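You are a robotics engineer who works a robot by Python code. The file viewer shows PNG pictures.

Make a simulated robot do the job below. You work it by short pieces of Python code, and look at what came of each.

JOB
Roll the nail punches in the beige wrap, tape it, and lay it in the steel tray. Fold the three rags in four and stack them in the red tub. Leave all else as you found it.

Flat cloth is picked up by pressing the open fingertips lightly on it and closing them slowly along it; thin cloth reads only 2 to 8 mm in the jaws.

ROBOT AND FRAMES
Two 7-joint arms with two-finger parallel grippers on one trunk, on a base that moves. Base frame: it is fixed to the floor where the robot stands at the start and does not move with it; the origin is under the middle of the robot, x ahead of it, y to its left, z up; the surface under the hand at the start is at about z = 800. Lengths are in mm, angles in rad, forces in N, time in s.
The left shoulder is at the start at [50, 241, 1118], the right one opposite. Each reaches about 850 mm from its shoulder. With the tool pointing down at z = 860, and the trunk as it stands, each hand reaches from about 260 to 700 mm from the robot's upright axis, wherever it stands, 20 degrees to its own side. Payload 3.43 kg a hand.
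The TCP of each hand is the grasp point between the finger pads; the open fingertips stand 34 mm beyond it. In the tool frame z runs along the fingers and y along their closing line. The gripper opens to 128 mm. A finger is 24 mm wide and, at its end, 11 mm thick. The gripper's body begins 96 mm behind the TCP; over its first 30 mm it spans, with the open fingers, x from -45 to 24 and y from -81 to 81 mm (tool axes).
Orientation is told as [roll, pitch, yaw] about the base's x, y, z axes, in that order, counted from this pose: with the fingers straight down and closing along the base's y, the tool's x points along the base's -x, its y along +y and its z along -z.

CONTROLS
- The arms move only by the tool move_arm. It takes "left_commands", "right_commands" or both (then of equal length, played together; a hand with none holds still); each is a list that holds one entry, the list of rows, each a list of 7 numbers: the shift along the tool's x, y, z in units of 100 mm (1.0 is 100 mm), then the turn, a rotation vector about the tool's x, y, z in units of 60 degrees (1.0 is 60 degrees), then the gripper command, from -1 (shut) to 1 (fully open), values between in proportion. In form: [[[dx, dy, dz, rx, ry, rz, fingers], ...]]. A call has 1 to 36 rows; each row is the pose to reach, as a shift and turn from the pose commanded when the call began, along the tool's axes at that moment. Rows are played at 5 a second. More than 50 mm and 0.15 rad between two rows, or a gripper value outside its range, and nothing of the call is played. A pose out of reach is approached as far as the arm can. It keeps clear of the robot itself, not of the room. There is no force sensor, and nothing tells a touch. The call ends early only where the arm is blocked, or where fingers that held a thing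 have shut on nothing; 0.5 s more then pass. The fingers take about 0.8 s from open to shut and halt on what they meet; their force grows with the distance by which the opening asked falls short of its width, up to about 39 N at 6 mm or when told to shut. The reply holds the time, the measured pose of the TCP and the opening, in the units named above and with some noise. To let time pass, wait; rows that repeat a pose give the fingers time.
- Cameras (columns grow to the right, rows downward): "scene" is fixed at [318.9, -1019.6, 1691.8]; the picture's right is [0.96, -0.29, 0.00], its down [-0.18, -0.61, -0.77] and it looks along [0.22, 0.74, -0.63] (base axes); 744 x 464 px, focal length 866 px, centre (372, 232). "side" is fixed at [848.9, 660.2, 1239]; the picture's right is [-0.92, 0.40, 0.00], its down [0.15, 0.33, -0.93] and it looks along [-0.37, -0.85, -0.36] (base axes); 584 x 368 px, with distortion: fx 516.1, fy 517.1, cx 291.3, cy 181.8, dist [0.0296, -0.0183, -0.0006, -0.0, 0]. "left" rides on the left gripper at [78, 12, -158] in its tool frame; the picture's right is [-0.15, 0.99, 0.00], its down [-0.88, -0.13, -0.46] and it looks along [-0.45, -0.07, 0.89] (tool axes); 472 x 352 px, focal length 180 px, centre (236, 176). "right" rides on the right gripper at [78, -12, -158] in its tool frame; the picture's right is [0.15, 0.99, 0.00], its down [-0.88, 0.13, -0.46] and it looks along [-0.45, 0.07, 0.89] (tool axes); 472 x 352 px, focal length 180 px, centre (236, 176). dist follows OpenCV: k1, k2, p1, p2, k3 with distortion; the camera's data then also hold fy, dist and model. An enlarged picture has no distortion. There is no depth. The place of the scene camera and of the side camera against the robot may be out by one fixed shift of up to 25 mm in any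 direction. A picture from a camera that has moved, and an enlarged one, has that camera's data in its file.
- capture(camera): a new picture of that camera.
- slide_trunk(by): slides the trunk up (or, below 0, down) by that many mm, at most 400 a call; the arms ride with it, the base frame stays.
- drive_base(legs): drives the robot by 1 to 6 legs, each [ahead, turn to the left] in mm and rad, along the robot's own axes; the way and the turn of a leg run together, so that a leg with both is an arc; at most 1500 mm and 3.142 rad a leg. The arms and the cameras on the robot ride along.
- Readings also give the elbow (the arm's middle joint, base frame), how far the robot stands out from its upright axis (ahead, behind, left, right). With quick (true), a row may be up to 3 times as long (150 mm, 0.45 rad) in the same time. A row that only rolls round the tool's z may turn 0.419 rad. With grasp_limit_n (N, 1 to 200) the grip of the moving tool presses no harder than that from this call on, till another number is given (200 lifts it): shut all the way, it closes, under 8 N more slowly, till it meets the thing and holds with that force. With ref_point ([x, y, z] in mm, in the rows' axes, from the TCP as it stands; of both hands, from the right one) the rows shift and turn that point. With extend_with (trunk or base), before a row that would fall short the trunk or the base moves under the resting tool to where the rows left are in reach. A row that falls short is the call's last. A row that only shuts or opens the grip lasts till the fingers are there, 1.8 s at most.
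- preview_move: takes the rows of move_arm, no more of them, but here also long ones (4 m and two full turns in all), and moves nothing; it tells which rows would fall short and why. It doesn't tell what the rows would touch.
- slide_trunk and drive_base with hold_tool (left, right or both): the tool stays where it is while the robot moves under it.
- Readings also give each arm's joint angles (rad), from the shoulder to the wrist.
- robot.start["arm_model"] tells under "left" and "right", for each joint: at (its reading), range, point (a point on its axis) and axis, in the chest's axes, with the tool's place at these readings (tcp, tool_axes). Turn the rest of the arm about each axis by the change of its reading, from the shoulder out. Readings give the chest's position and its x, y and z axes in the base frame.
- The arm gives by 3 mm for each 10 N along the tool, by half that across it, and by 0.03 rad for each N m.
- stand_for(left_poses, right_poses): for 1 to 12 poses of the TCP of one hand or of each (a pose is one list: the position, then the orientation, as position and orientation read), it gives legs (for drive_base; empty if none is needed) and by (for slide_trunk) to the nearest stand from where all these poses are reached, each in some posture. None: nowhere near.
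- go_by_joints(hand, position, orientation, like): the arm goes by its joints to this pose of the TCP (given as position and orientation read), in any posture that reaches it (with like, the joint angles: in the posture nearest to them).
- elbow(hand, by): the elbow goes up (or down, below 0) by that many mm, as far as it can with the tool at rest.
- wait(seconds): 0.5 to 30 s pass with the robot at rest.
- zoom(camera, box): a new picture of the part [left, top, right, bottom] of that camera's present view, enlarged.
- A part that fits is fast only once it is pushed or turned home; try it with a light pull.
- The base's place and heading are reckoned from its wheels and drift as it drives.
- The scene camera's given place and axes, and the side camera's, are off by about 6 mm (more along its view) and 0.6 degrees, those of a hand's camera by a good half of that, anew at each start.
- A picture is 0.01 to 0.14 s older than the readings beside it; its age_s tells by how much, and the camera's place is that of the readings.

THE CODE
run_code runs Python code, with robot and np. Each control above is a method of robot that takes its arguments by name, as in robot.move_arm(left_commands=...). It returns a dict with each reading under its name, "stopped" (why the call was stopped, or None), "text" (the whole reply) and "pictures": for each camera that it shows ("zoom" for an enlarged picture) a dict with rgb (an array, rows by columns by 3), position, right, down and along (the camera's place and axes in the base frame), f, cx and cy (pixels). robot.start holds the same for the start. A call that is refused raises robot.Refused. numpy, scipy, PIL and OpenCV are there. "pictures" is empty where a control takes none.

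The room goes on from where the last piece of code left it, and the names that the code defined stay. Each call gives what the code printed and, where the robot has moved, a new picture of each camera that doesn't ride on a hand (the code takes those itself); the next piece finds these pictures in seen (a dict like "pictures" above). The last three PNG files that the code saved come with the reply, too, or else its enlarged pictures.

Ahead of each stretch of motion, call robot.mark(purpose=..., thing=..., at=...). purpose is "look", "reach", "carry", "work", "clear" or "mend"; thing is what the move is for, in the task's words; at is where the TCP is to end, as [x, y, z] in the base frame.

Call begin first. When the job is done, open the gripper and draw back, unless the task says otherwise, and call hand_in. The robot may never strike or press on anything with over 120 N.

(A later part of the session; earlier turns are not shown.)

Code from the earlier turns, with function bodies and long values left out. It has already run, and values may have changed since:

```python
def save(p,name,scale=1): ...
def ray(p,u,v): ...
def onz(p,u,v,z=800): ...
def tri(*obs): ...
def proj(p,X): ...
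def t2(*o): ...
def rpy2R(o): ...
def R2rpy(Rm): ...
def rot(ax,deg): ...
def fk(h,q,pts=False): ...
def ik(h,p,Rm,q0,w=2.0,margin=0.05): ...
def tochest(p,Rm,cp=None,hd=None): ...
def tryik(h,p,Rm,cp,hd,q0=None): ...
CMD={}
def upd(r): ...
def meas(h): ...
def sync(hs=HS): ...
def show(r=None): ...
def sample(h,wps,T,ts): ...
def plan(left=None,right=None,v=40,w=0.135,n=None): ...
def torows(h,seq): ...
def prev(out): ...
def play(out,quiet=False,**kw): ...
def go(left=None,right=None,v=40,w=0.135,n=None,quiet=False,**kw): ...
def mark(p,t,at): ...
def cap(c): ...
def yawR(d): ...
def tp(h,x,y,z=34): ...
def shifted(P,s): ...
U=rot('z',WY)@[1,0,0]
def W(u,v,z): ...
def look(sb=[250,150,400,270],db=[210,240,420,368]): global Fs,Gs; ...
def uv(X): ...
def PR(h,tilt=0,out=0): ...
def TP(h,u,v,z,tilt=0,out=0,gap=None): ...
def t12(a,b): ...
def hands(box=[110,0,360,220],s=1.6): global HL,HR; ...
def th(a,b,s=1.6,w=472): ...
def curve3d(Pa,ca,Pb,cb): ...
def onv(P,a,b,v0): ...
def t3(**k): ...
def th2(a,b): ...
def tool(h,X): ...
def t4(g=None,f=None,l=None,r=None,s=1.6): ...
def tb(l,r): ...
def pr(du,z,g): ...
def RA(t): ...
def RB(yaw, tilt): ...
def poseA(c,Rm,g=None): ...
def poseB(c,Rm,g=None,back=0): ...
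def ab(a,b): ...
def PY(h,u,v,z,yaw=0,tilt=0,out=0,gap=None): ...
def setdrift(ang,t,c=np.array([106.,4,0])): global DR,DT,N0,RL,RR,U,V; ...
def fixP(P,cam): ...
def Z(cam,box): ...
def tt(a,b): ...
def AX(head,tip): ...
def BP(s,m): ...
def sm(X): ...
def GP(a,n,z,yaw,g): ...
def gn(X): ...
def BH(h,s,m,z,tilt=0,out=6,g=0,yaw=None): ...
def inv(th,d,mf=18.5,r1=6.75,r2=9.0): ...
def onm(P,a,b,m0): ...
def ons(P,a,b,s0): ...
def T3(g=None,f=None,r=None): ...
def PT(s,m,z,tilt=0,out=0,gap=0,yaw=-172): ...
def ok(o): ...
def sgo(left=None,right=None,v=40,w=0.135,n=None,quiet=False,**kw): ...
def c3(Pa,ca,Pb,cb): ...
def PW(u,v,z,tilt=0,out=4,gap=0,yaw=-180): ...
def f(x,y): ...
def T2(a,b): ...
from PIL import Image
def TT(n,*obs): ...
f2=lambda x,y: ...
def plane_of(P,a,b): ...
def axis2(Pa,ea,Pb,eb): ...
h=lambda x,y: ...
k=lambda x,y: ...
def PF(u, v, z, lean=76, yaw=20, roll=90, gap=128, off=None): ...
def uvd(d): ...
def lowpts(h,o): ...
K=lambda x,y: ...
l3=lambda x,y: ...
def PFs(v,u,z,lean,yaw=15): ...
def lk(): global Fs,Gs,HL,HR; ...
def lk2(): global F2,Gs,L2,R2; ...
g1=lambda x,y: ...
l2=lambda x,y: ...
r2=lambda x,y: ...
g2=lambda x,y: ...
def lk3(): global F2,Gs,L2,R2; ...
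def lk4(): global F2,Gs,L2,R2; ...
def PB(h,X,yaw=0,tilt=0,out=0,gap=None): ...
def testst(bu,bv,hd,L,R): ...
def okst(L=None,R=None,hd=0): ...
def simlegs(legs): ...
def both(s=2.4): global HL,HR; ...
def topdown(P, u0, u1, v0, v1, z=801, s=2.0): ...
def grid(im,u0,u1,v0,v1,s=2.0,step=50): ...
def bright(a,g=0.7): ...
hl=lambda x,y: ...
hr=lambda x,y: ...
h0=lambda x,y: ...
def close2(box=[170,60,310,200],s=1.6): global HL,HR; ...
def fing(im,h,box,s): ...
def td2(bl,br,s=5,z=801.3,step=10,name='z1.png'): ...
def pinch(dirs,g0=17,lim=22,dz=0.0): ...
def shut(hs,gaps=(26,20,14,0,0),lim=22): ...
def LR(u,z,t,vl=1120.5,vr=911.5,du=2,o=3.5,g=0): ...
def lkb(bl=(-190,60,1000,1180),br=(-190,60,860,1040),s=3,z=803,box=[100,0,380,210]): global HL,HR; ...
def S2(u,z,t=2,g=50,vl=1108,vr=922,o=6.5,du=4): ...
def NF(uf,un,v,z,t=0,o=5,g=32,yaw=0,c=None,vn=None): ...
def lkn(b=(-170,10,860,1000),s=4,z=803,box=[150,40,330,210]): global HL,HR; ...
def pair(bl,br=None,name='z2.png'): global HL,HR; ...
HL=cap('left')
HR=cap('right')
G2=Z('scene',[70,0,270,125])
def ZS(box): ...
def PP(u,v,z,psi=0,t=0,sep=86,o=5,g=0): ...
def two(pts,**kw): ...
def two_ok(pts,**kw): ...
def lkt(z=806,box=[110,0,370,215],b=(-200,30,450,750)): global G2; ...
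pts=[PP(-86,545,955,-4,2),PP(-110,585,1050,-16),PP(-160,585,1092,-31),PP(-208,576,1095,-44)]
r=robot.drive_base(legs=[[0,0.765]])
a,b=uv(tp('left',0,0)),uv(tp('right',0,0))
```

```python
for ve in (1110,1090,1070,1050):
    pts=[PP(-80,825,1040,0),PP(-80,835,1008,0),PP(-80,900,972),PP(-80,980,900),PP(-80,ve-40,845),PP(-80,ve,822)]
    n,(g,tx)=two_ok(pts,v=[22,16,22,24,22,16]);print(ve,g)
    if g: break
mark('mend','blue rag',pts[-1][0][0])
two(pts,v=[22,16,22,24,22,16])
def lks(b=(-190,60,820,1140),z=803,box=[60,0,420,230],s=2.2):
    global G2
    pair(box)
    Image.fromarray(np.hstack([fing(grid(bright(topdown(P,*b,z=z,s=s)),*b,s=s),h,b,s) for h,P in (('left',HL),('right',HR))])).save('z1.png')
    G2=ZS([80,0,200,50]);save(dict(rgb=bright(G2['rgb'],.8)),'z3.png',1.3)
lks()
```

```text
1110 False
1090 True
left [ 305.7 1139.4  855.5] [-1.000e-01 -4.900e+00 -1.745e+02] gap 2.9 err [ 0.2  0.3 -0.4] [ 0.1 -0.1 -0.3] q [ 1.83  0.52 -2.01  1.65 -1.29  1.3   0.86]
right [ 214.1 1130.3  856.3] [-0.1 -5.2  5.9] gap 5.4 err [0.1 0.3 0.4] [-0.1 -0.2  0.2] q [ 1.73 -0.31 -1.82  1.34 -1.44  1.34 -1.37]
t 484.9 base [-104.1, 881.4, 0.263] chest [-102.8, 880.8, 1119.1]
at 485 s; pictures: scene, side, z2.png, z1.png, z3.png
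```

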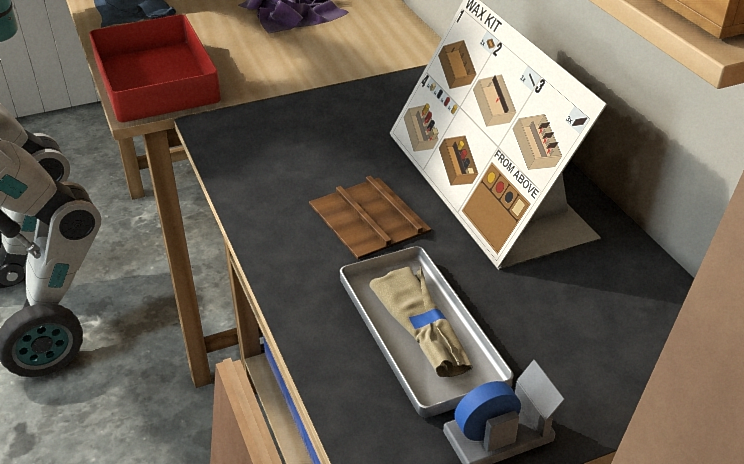

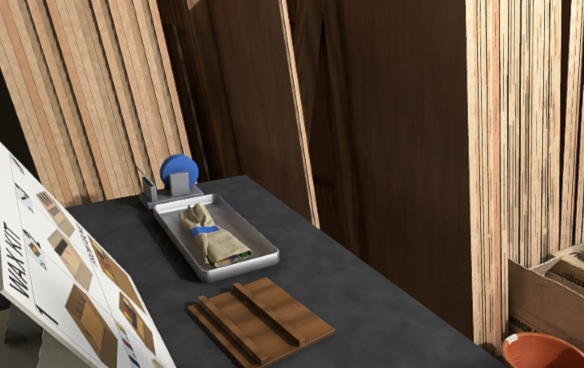

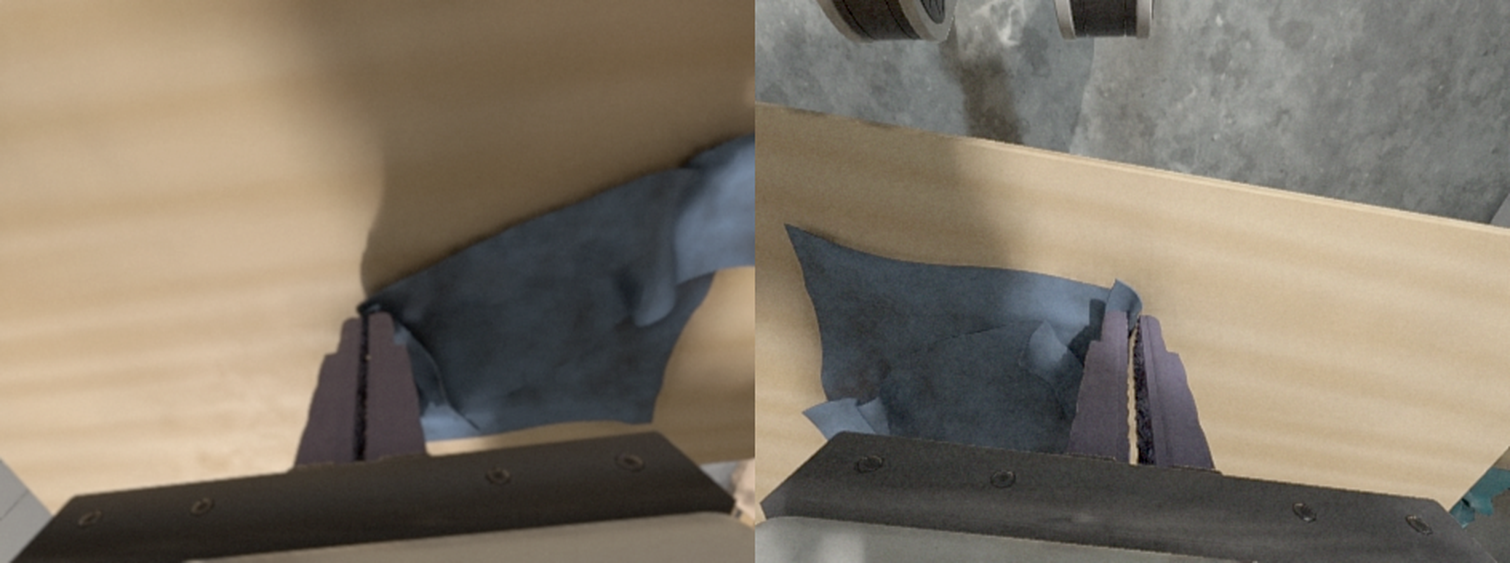

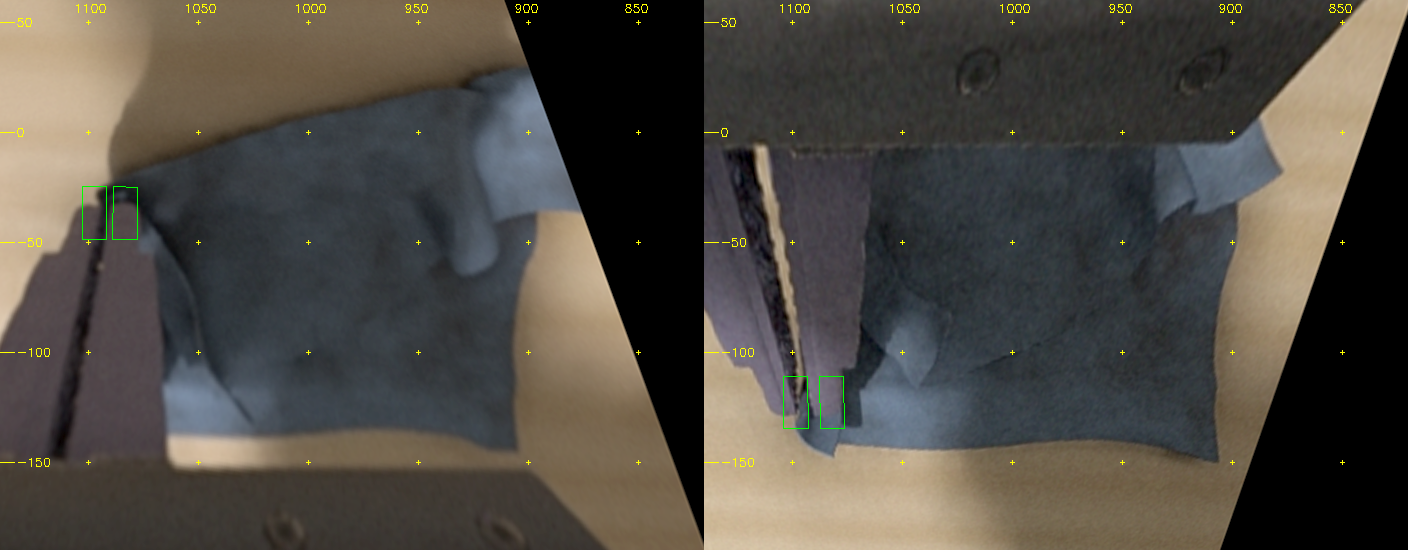

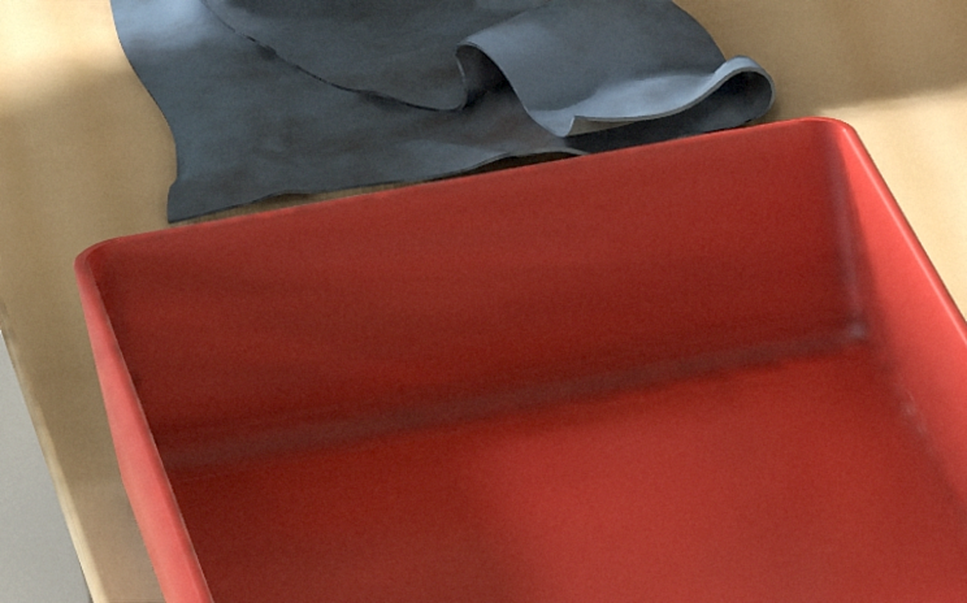

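```python
pts=[PP(-80,1090,816,0,-4,g=0),PP(-80,1082,818,0,-8,g=30),PP(-80,1072,816,0,-12,g=32),PP(-80,1074,810,0,-13,g=32),PP(-80,1140,810,0,-15,g=32),PP(-80,1138,835,0,-15,g=32)]
print(two_ok(pts,v=[8,8,8,6,10,14]))
mark('mend','blue rag',pts[-2][0][0])
two(pts,v=[8,6,8,6,10,14],grasp_limit_n=200,quiet=True)
def SS(ul,vl,ur,vr,z,t=0,o=3.5,g=32,yl=0,yr=0,zr=None): return PY('left',ul,vl,z,yl,t,o,g),PY('right',ur,vr,z if zr is None else zr,yr,t,o,g)
pts=[(PY('left',-55,1165,870,55,0,0,32),PY('right',-135,1030,870,55,0,0,32)),SS(-115,1120,-118,920,880)]
print(two_ok(pts,v=40))
mark('reach','blue rag',pts[-1][0][0])
two(pts,v=40)
lks((-190,60,850,1170),box=[90,0,390,215])
```

```text
(15, (True, 'every row is in reach'))
(13, (True, 'every row is in reach'))
left [ 221.6 1162.9  913.8] [ 0.   3.5 95.8] gap 30.6 err [-0.1 -0.1 -0.1] [0.  0.  0.1] q [ 1.98  0.87 -1.94  2.09 -1.34  1.35 -0.58]
right [238.7 960.1 913.8] [  0.2   3.6 -84.1] gap 30.2 err [-0.4  0.6 -0.1] [ 0.1 -0.2  0.1] q [ 1.96  0.3  -1.86  1.98 -1.3   1.22  0.17]
t 491.6 base [-104.1, 881.4, 0.263] chest [-102.9, 881.2, 1118.7]
at 492 s; pictures: scene, side, z2.png, z1.png, z3.png
```

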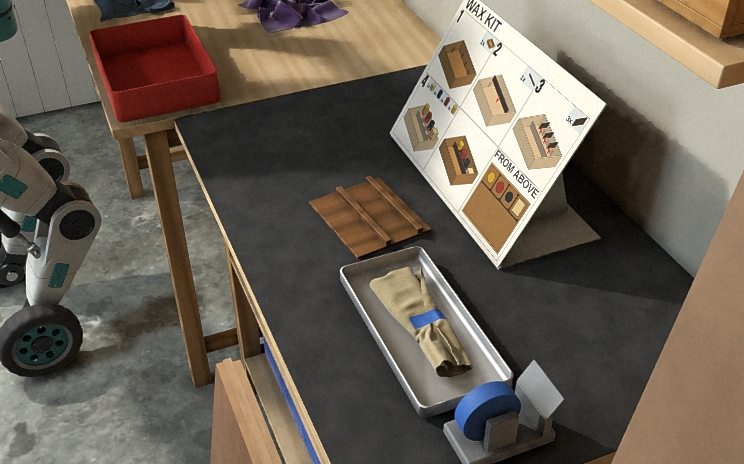

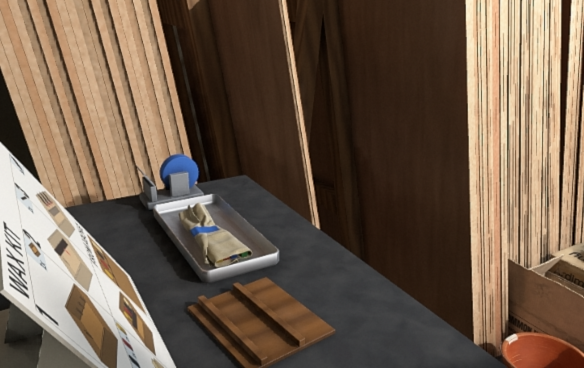

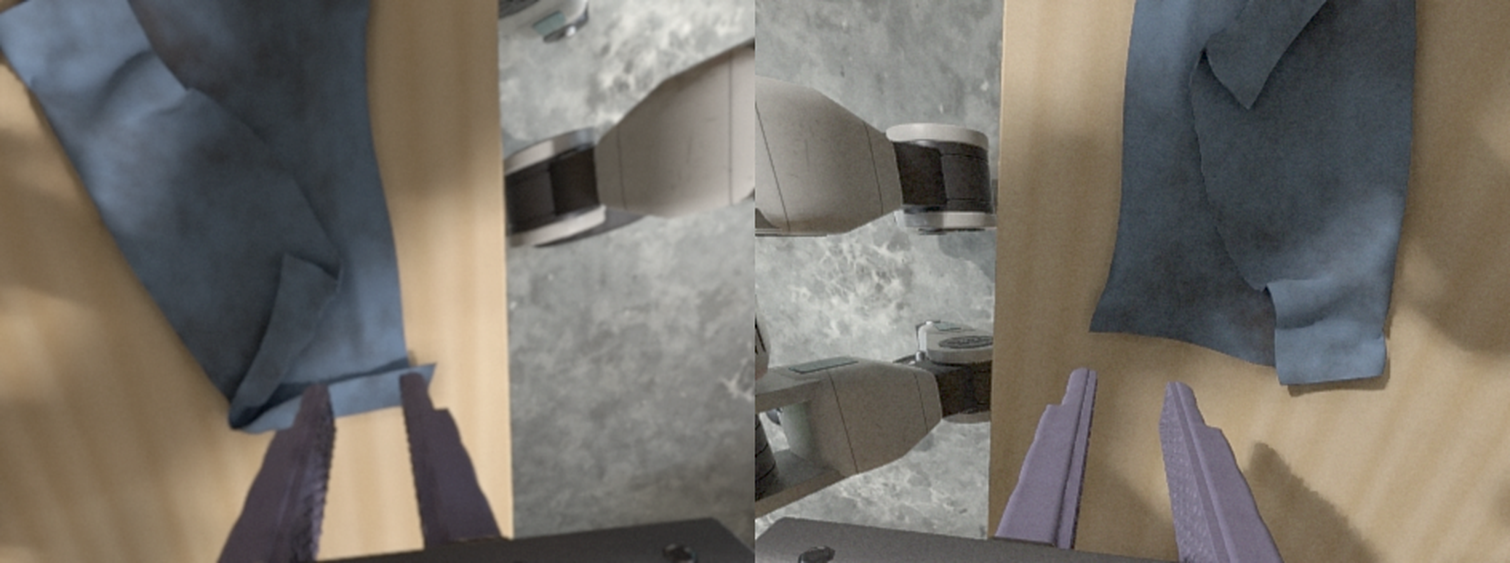

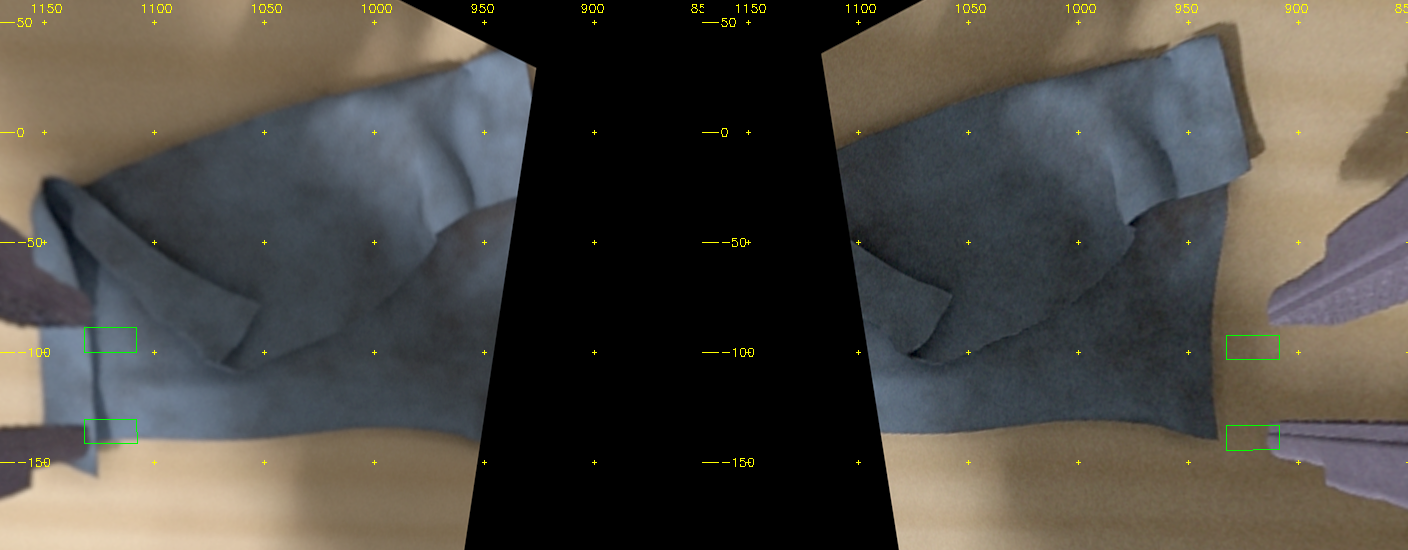

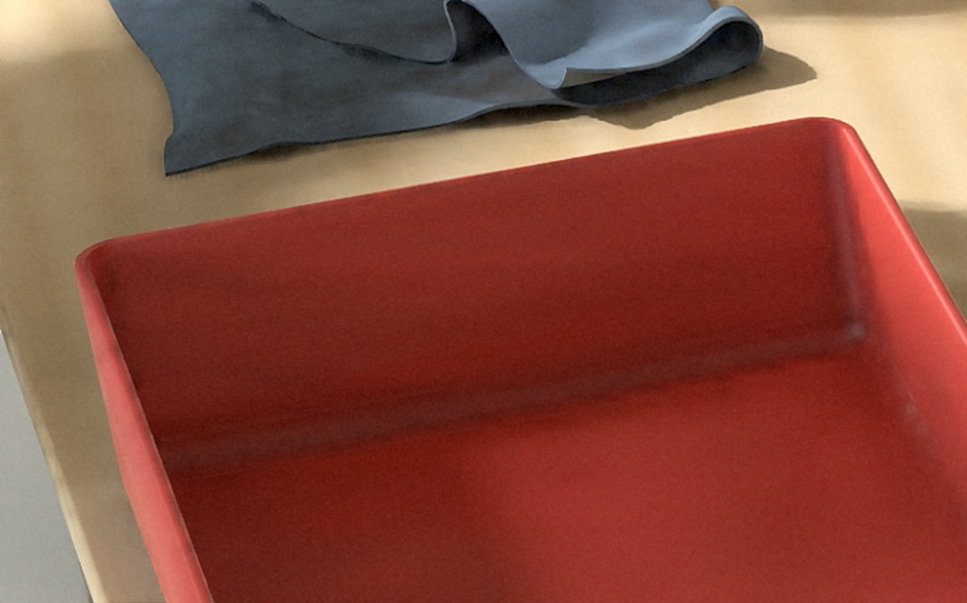

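```python
Rp=PY('right',-116,954,801.0,0,0,3.5,32);L0=PY('left',-119,1106,804.2,0,0,2,32)
mark('reach','blue rag',Rp[0])
sgo(right=[PY('right',-116,954,812,0,0,3.5,32),Rp],left=[PY('left',-119,1118,830,0,0,6,32),PY('left',-119,1112,812,0,0,6,32)],v=[24,4])
```

```text
left [ 219.  1156.   846.5] [ 0.   6.4 95.6] gap 30.6 err [ 0.6 -0.1  0.7] [-0.4 -0.  -0.1] q [ 1.84  0.87 -2.02  2.09 -1.48  1.18 -0.58]
right [238.1 994.1 836.2] [  0.2   3.8 -84.2] gap 30.2 err [0.4 0.5 1.3] [ 0.3 -0.1  0.1] q [ 1.81  0.16 -1.96  1.86 -1.45  1.11  0.22]
t 493.8 base [-104.1, 881.4, 0.263] chest [-103.0, 880.8, 1118.9]
at 494 s; pictures: scene, side
```

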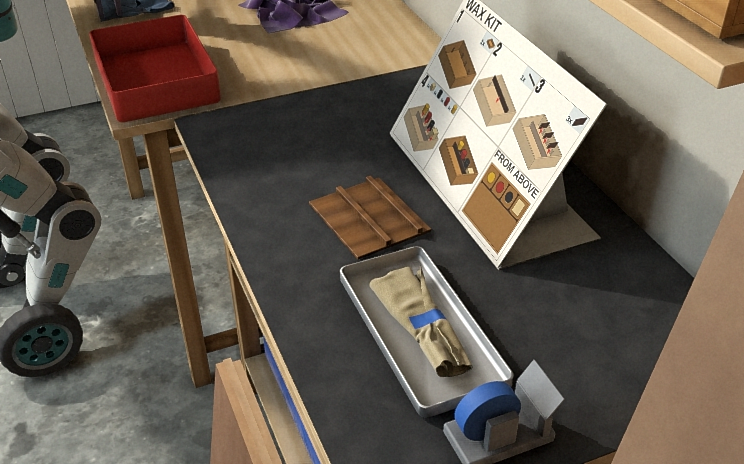

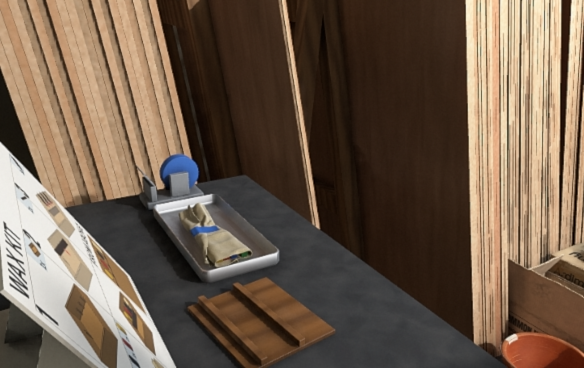

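```python
E=PY('left',-120,1164,803.6,0,0,3,32)
mark('mend','blue rag',E[0])
sgo(left=[PY('left',-119,1111,804.3,0,0,6,32),PY('left',-119,1135,804,0,0,4,32),E],v=[5,7,7])
close2();td2((-175,-65,1105,1215),(-175,-65,905,1015),s=6)
```

```text
left [ 212.7 1206.4  837.9] [ 0.   3.3 96. ] gap 30.6 err [0.3 0.5 0.3] [-0.3 -0.   0.3] q [ 1.84  0.98 -2.05  2.08 -1.52  1.23 -0.68]
right [238.  994.3 836.3] [  0.2   3.7 -84.2] gap 30.2 err [0.3 0.7 1.4] [ 0.2 -0.1  0.1] q [ 1.81  0.16 -1.96  1.86 -1.45  1.11  0.22]
t 496.2 base [-104.1, 881.4, 0.263] chest [-103.0, 880.9, 1118.8]
at 496 s; pictures: scene, side, z3.png, z1.png
```

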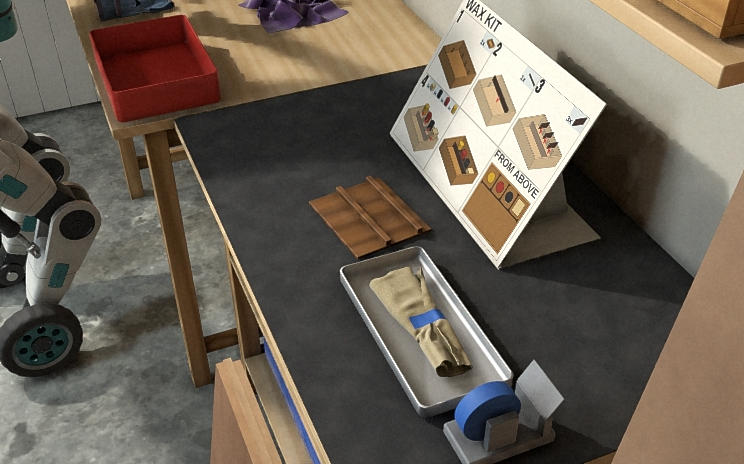

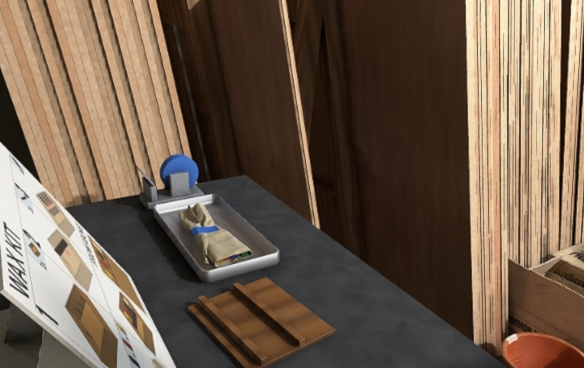

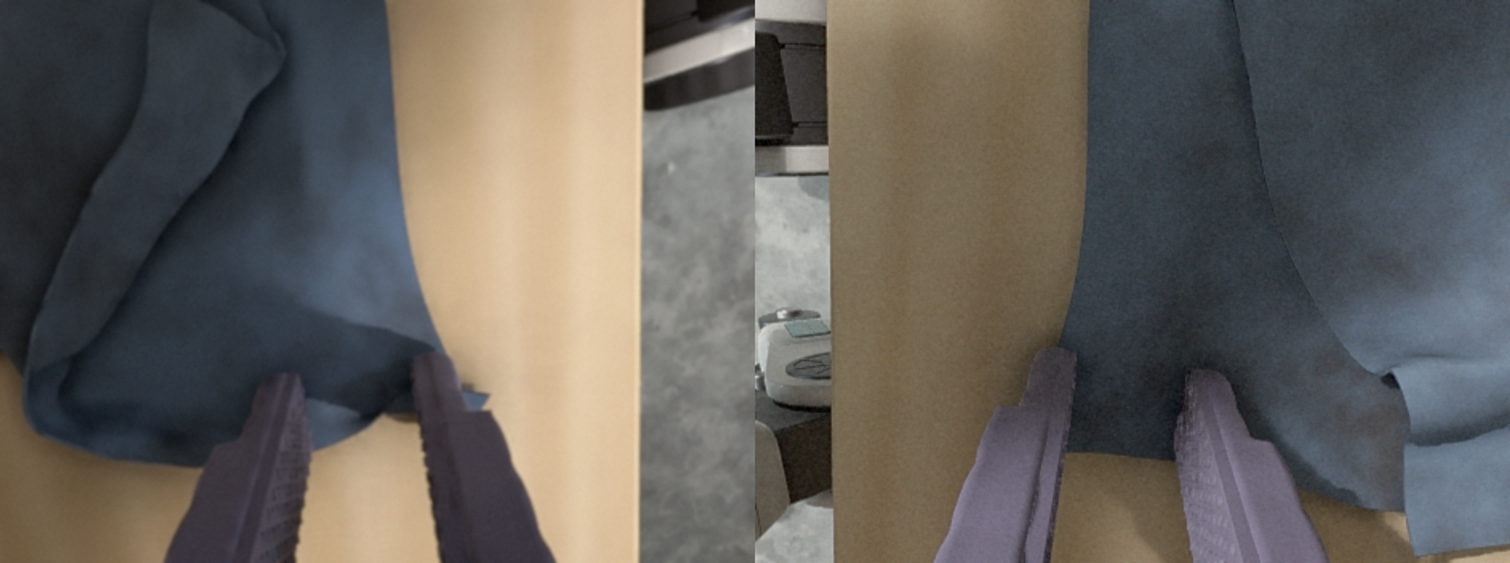

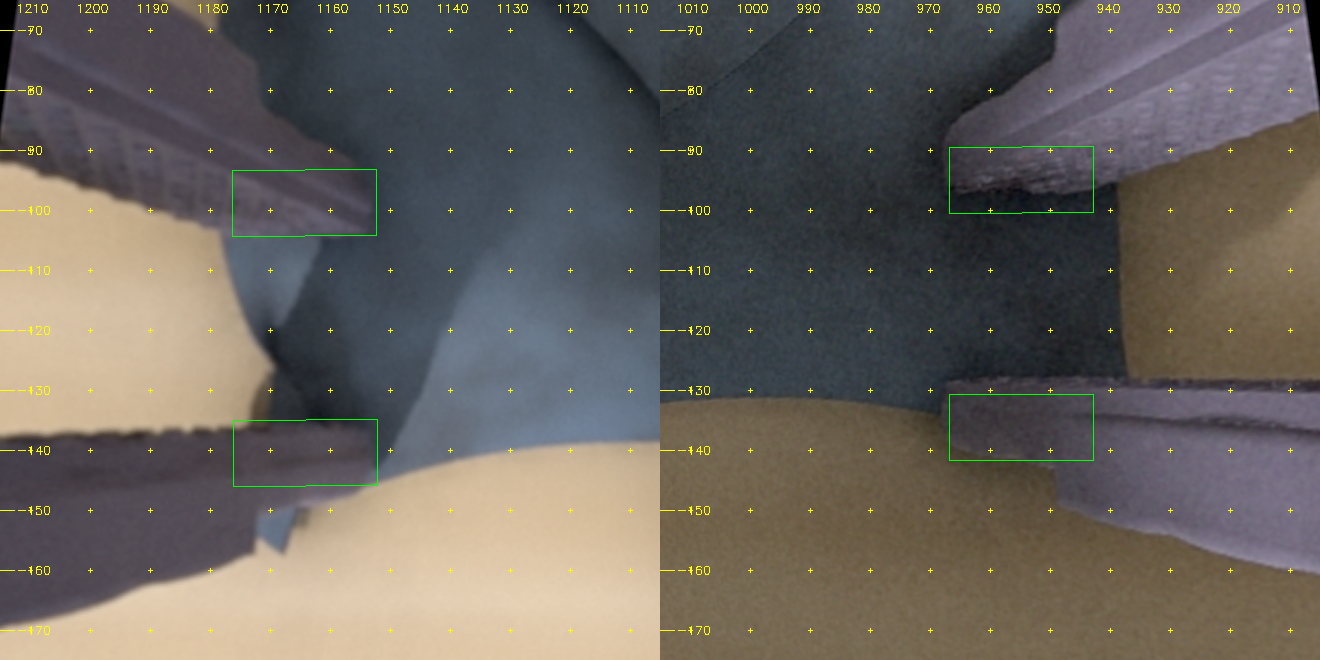

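```python
E=PY('left',-123,1166,801.2,0,0,3,32)
mark('reach','blue rag',E[0])
sgo(left=[PY('left',-123,1167,803.4,0,0,3,32),E],v=[5,3],quiet=True)
shut(['left','right'],gaps=(26,20,14,0))
close2()
```

```text
left [ 209.8 1206.8  836.6] [ 0.1  3.1 95.8] gap 1.8 err [ 0.6 -0.8  1.4] [-0.1  0.1  0.1] q [ 1.86  0.97 -2.08  2.09 -1.52  1.22 -0.67]
right [237.6 994.7 836.3] [  0.1   3.4 -84.1] gap 2.2 err [-0.1  1.1  1.4] [-0.1 -0.1  0.2] q [ 1.81  0.15 -1.96  1.86 -1.44  1.12  0.22]
t 499.6 base [-104.1, 881.4, 0.263] chest [-103.1, 880.8, 1118.3]
at 500 s; pictures: scene, side, z3.png
```

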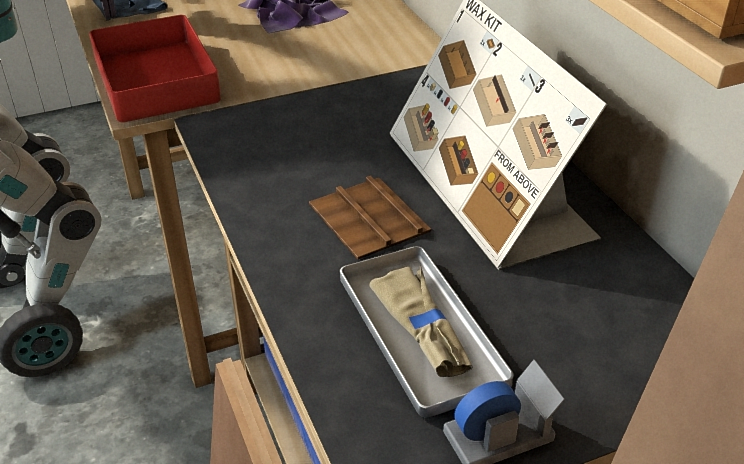

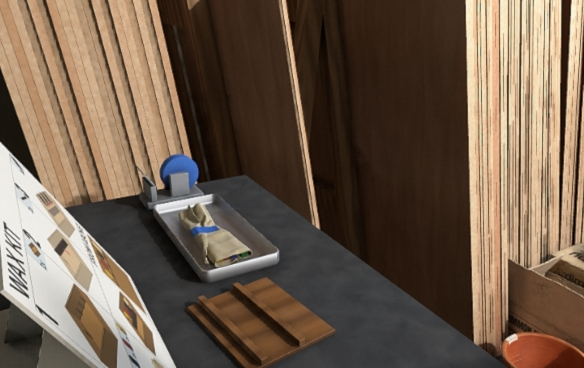

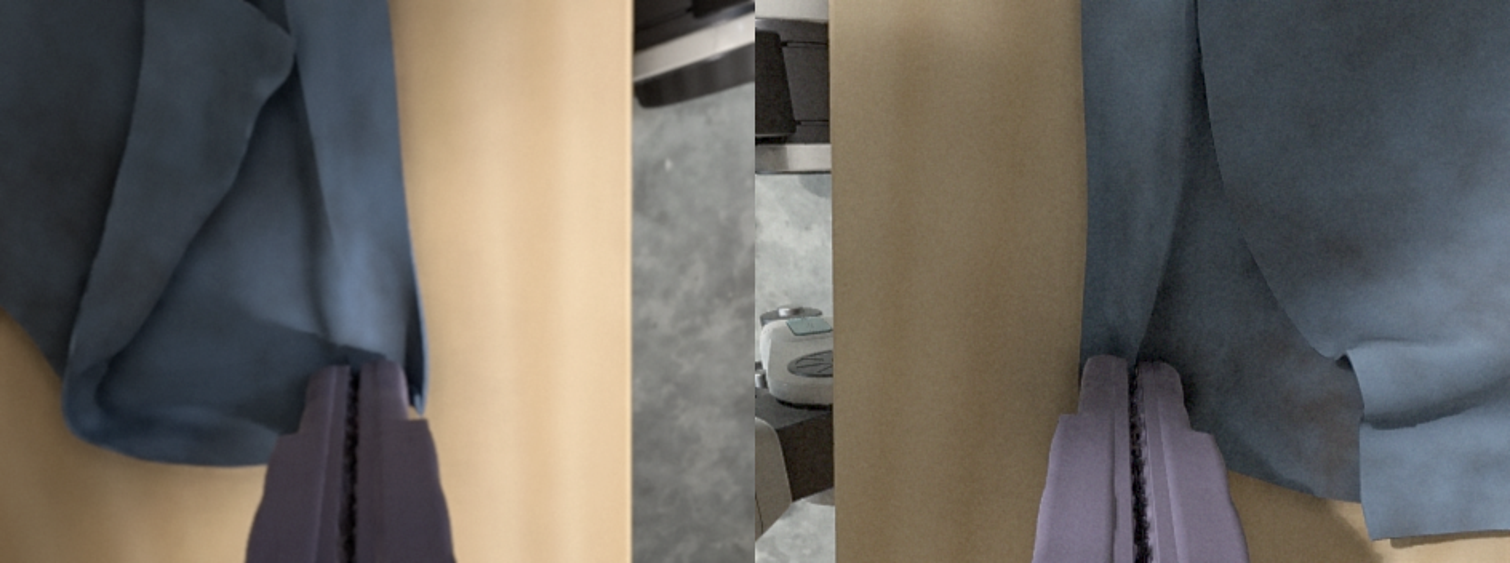

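```python
def HS(u,vc,z,t=0,sep=211,du=0,o=3.3,g=0): return PY('left',u-du/2,vc+sep/2,z,0,t,o,g),PY('right',u+du/2,vc-sep/2,z,0,t,o,g)
pts=[HS(-116,1058,835,du=6),HS(-105,1035,950,du=4),HS(-150,1010,1075,du=2)]
print(two_ok(pts,v=[16,28,30]))
mark('mend','blue rag',pts[-1][0][0])
two(pts,v=[16,28,30])
pair([130,30,350,200])
```

```text
(13, (True, 'every row is in reach'))
Traceback (most recent call last):
  File "code283", line 10, in two
    def two(pts,**kw): return sgo(left=[p[0] for p in pts],right=[p[1] for p in pts],**kw)
                              ~~~^^^^^^^^^^^^^^^^^^^^^^^^^^^^^^^^^^^^^^^^^^^^^^^^^^^^^^^^^
  File "code194", line 11, in sgo
    return play(o,quiet,**kw)
  File "code10", line 61, in play
    if not quiet: show(r)
                  ~~~~^^^
  File "code10", line 12, in show
    for h in HS:
             ^^
TypeError: 'function' object is not iterable
at 503 s; pictures: scene, side
```

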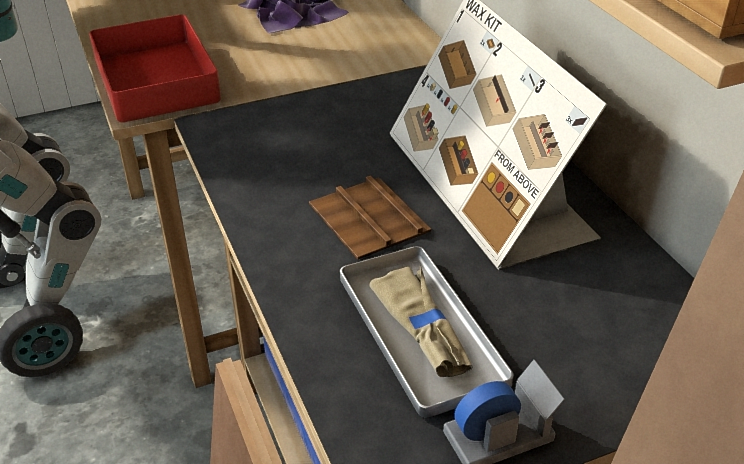

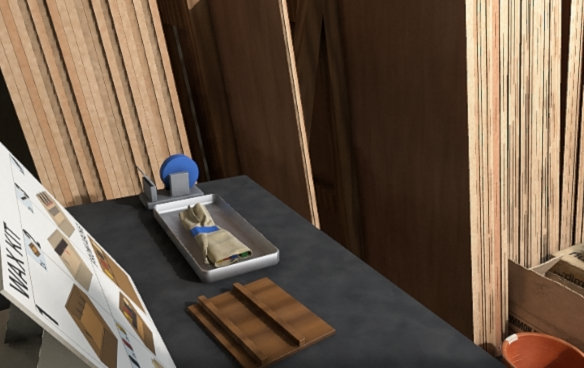

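```python
HH=HS;HS=('left','right');show()
pair([130,0,350,200])
```

```text
left [ 186.3 1154.6 1109. ] [-0.1  3.2 95.8] gap 1.8 err [-0.  -0.2  0.1] [ 0.1 -0.1  0.1] q [ 2.33  0.84 -1.71  1.94 -0.92  1.74 -0.59]
right [ 209.9  941.8 1109.8] [  0.1   3.4 -84.1] gap 2.2 err [0.1 0.7 0.9] [ 0.1 -0.1  0.2] q [ 2.26  0.36 -1.55  1.83 -0.89  1.6   0.09]
t 502.7 base [-104.1, 881.4, 0.263] chest [-102.7, 881.0, 1119.1]
at 506 s; pictures: z2.png
```

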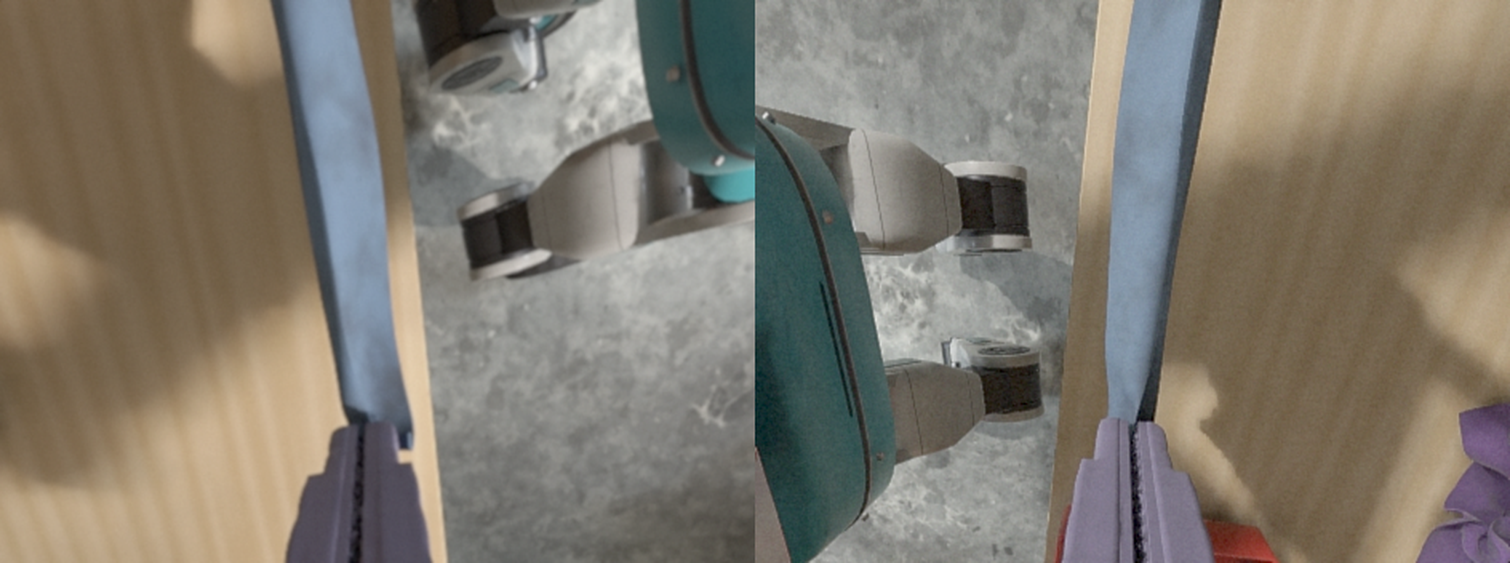

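```python
pts=[HH(-168,1005,1040),HH(-164,1005,1010),HH(-110,1005,980),HH(-40,1005,925),HH(22,1005,878)]
print(two_ok(pts,v=[20,15,20,22,20]))
mark('work','blue rag',pts[-1][0][0])
two(pts,v=[20,15,20,22,20])
lks((-190,60,850,1170),box=[60,0,420,215])
```

```text
(16, (True, 'every row is in reach'))
left [ 359.3 1166.7  911.3] [ 0.   3.2 95.8] gap 1.8 err [ 0.3 -0.4 -0.6] [0.1 0.  0.1] q [ 1.85  0.54 -1.91  1.48 -1.27  1.37 -0.87]
right [380.5 953.2 912. ] [  0.1   3.4 -84.1] gap 2.2 err [ 0.1 -0.   0.1] [ 0.1 -0.1  0.2] q [ 1.84  0.34 -1.86  1.53 -1.28  1.34 -0.29]
t 509.2 base [-104.1, 881.4, 0.263] chest [-102.9, 880.9, 1119.8]
at 509 s; pictures: scene, side, z2.png, z1.png, z3.png
```

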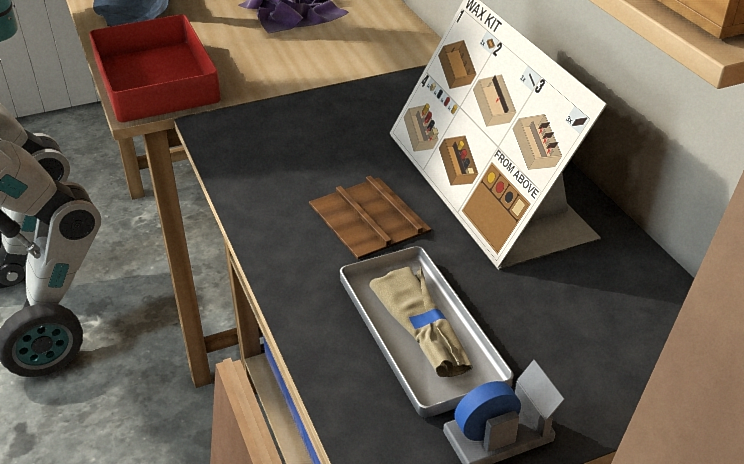

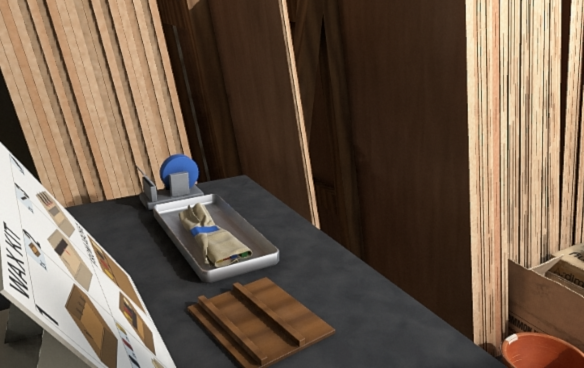

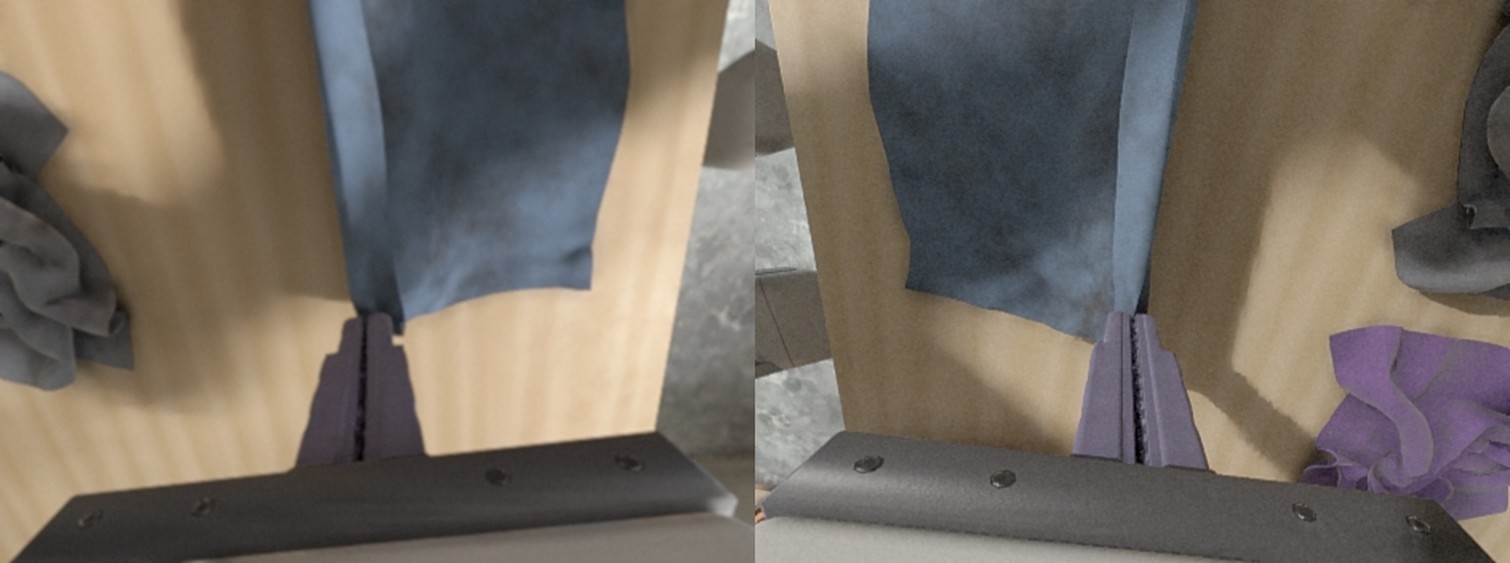

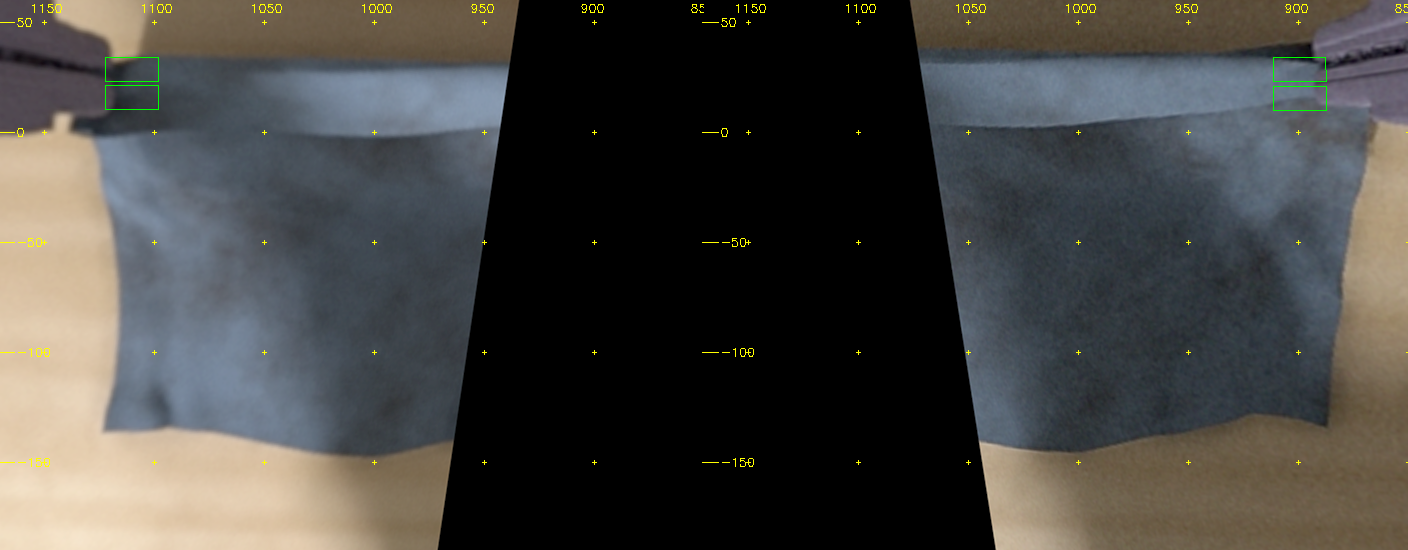

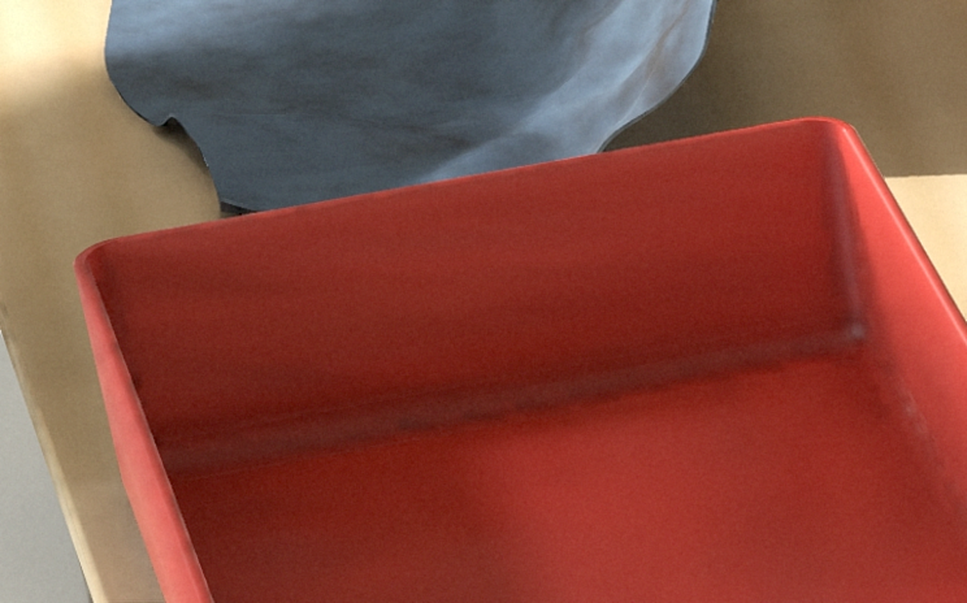

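```python
def unpinch(dirs,g1=32,shift=15,lift=45,n=None):
    # open while the outer finger travels outward, inner finger stays
    wp={}
    for h,d in dirs.items():
        p,Rm=CMD[h];d=np.array(d,float);e=np.array([0,0,1.])
        wp[h]=[(p,Rm,12),(p+d*shift*0.3,Rm,22),(p+d*shift*0.65,Rm,g1),(p+d*shift,Rm,g1),(p+d*(shift+2)+e*12,Rm,g1),(p+d*shift+e*lift,Rm,g1)]
    o=plan(wp.get('left'),wp.get('right'),v=20);return play(o,grasp_limit_n=200)
pts=[HH(-30,1006,879,-5),HH(-74,1006,852,-6,du=-2),HH(-94,1006,822,-3,du=-3),HH(-96,1006,808,0,du=-3),HH(-96,1006,802.7,0,du=-3)]
mark('work','blue rag',pts[-1][0][0])
two(pts,v=[20,18,16,8,4])
mark('clear','blue rag',pts[-1][0][0]+np.array([0,0,45]))
unpinch({'left':-U,'right':-U})
lks((-190,60,850,1170),box=[60,0,420,215])
```

```text
left [ 243.5 1155.9  838.1] [-0.2  3.3 95.9] gap 1.8 err [ 0.5 -0.5  1.5] [-0.  -0.2  0.2] q [ 1.85  0.77 -2.06  2.   -1.48  1.18 -0.56]
right [261.2 942.9 837.4] [  0.2   3.4 -84.2] gap 2.2 err [-0.2  0.6  0.8] [ 0.1 -0.2  0. ] q [ 1.8   0.34 -1.96  1.96 -1.49  1.14  0.15]
t 512.4 base [-104.1, 881.4, 0.263] chest [-103.1, 880.8, 1118.7]
left [ 228.3 1154.8  881.4] [-0.3  3.3 95.9] gap 31.7 err [ 0.3 -0.1 -0.2] [ 0.  -0.3  0.2] q [ 1.93  0.82 -2.    2.08 -1.4   1.26 -0.55]
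right [246.6 941.5 882.3] [  0.2   3.3 -84.2] gap 32.0 err [0.1 0.7 0.7] [ 0.  -0.2  0. ] q [ 1.9   0.35 -1.9   2.02 -1.39  1.2   0.18]
t 514.7 base [-104.1, 881.4, 0.263] chest [-102.8, 881.1, 1118.9]
at 515 s; pictures: scene, side, z2.png, z1.png, z3.png
```

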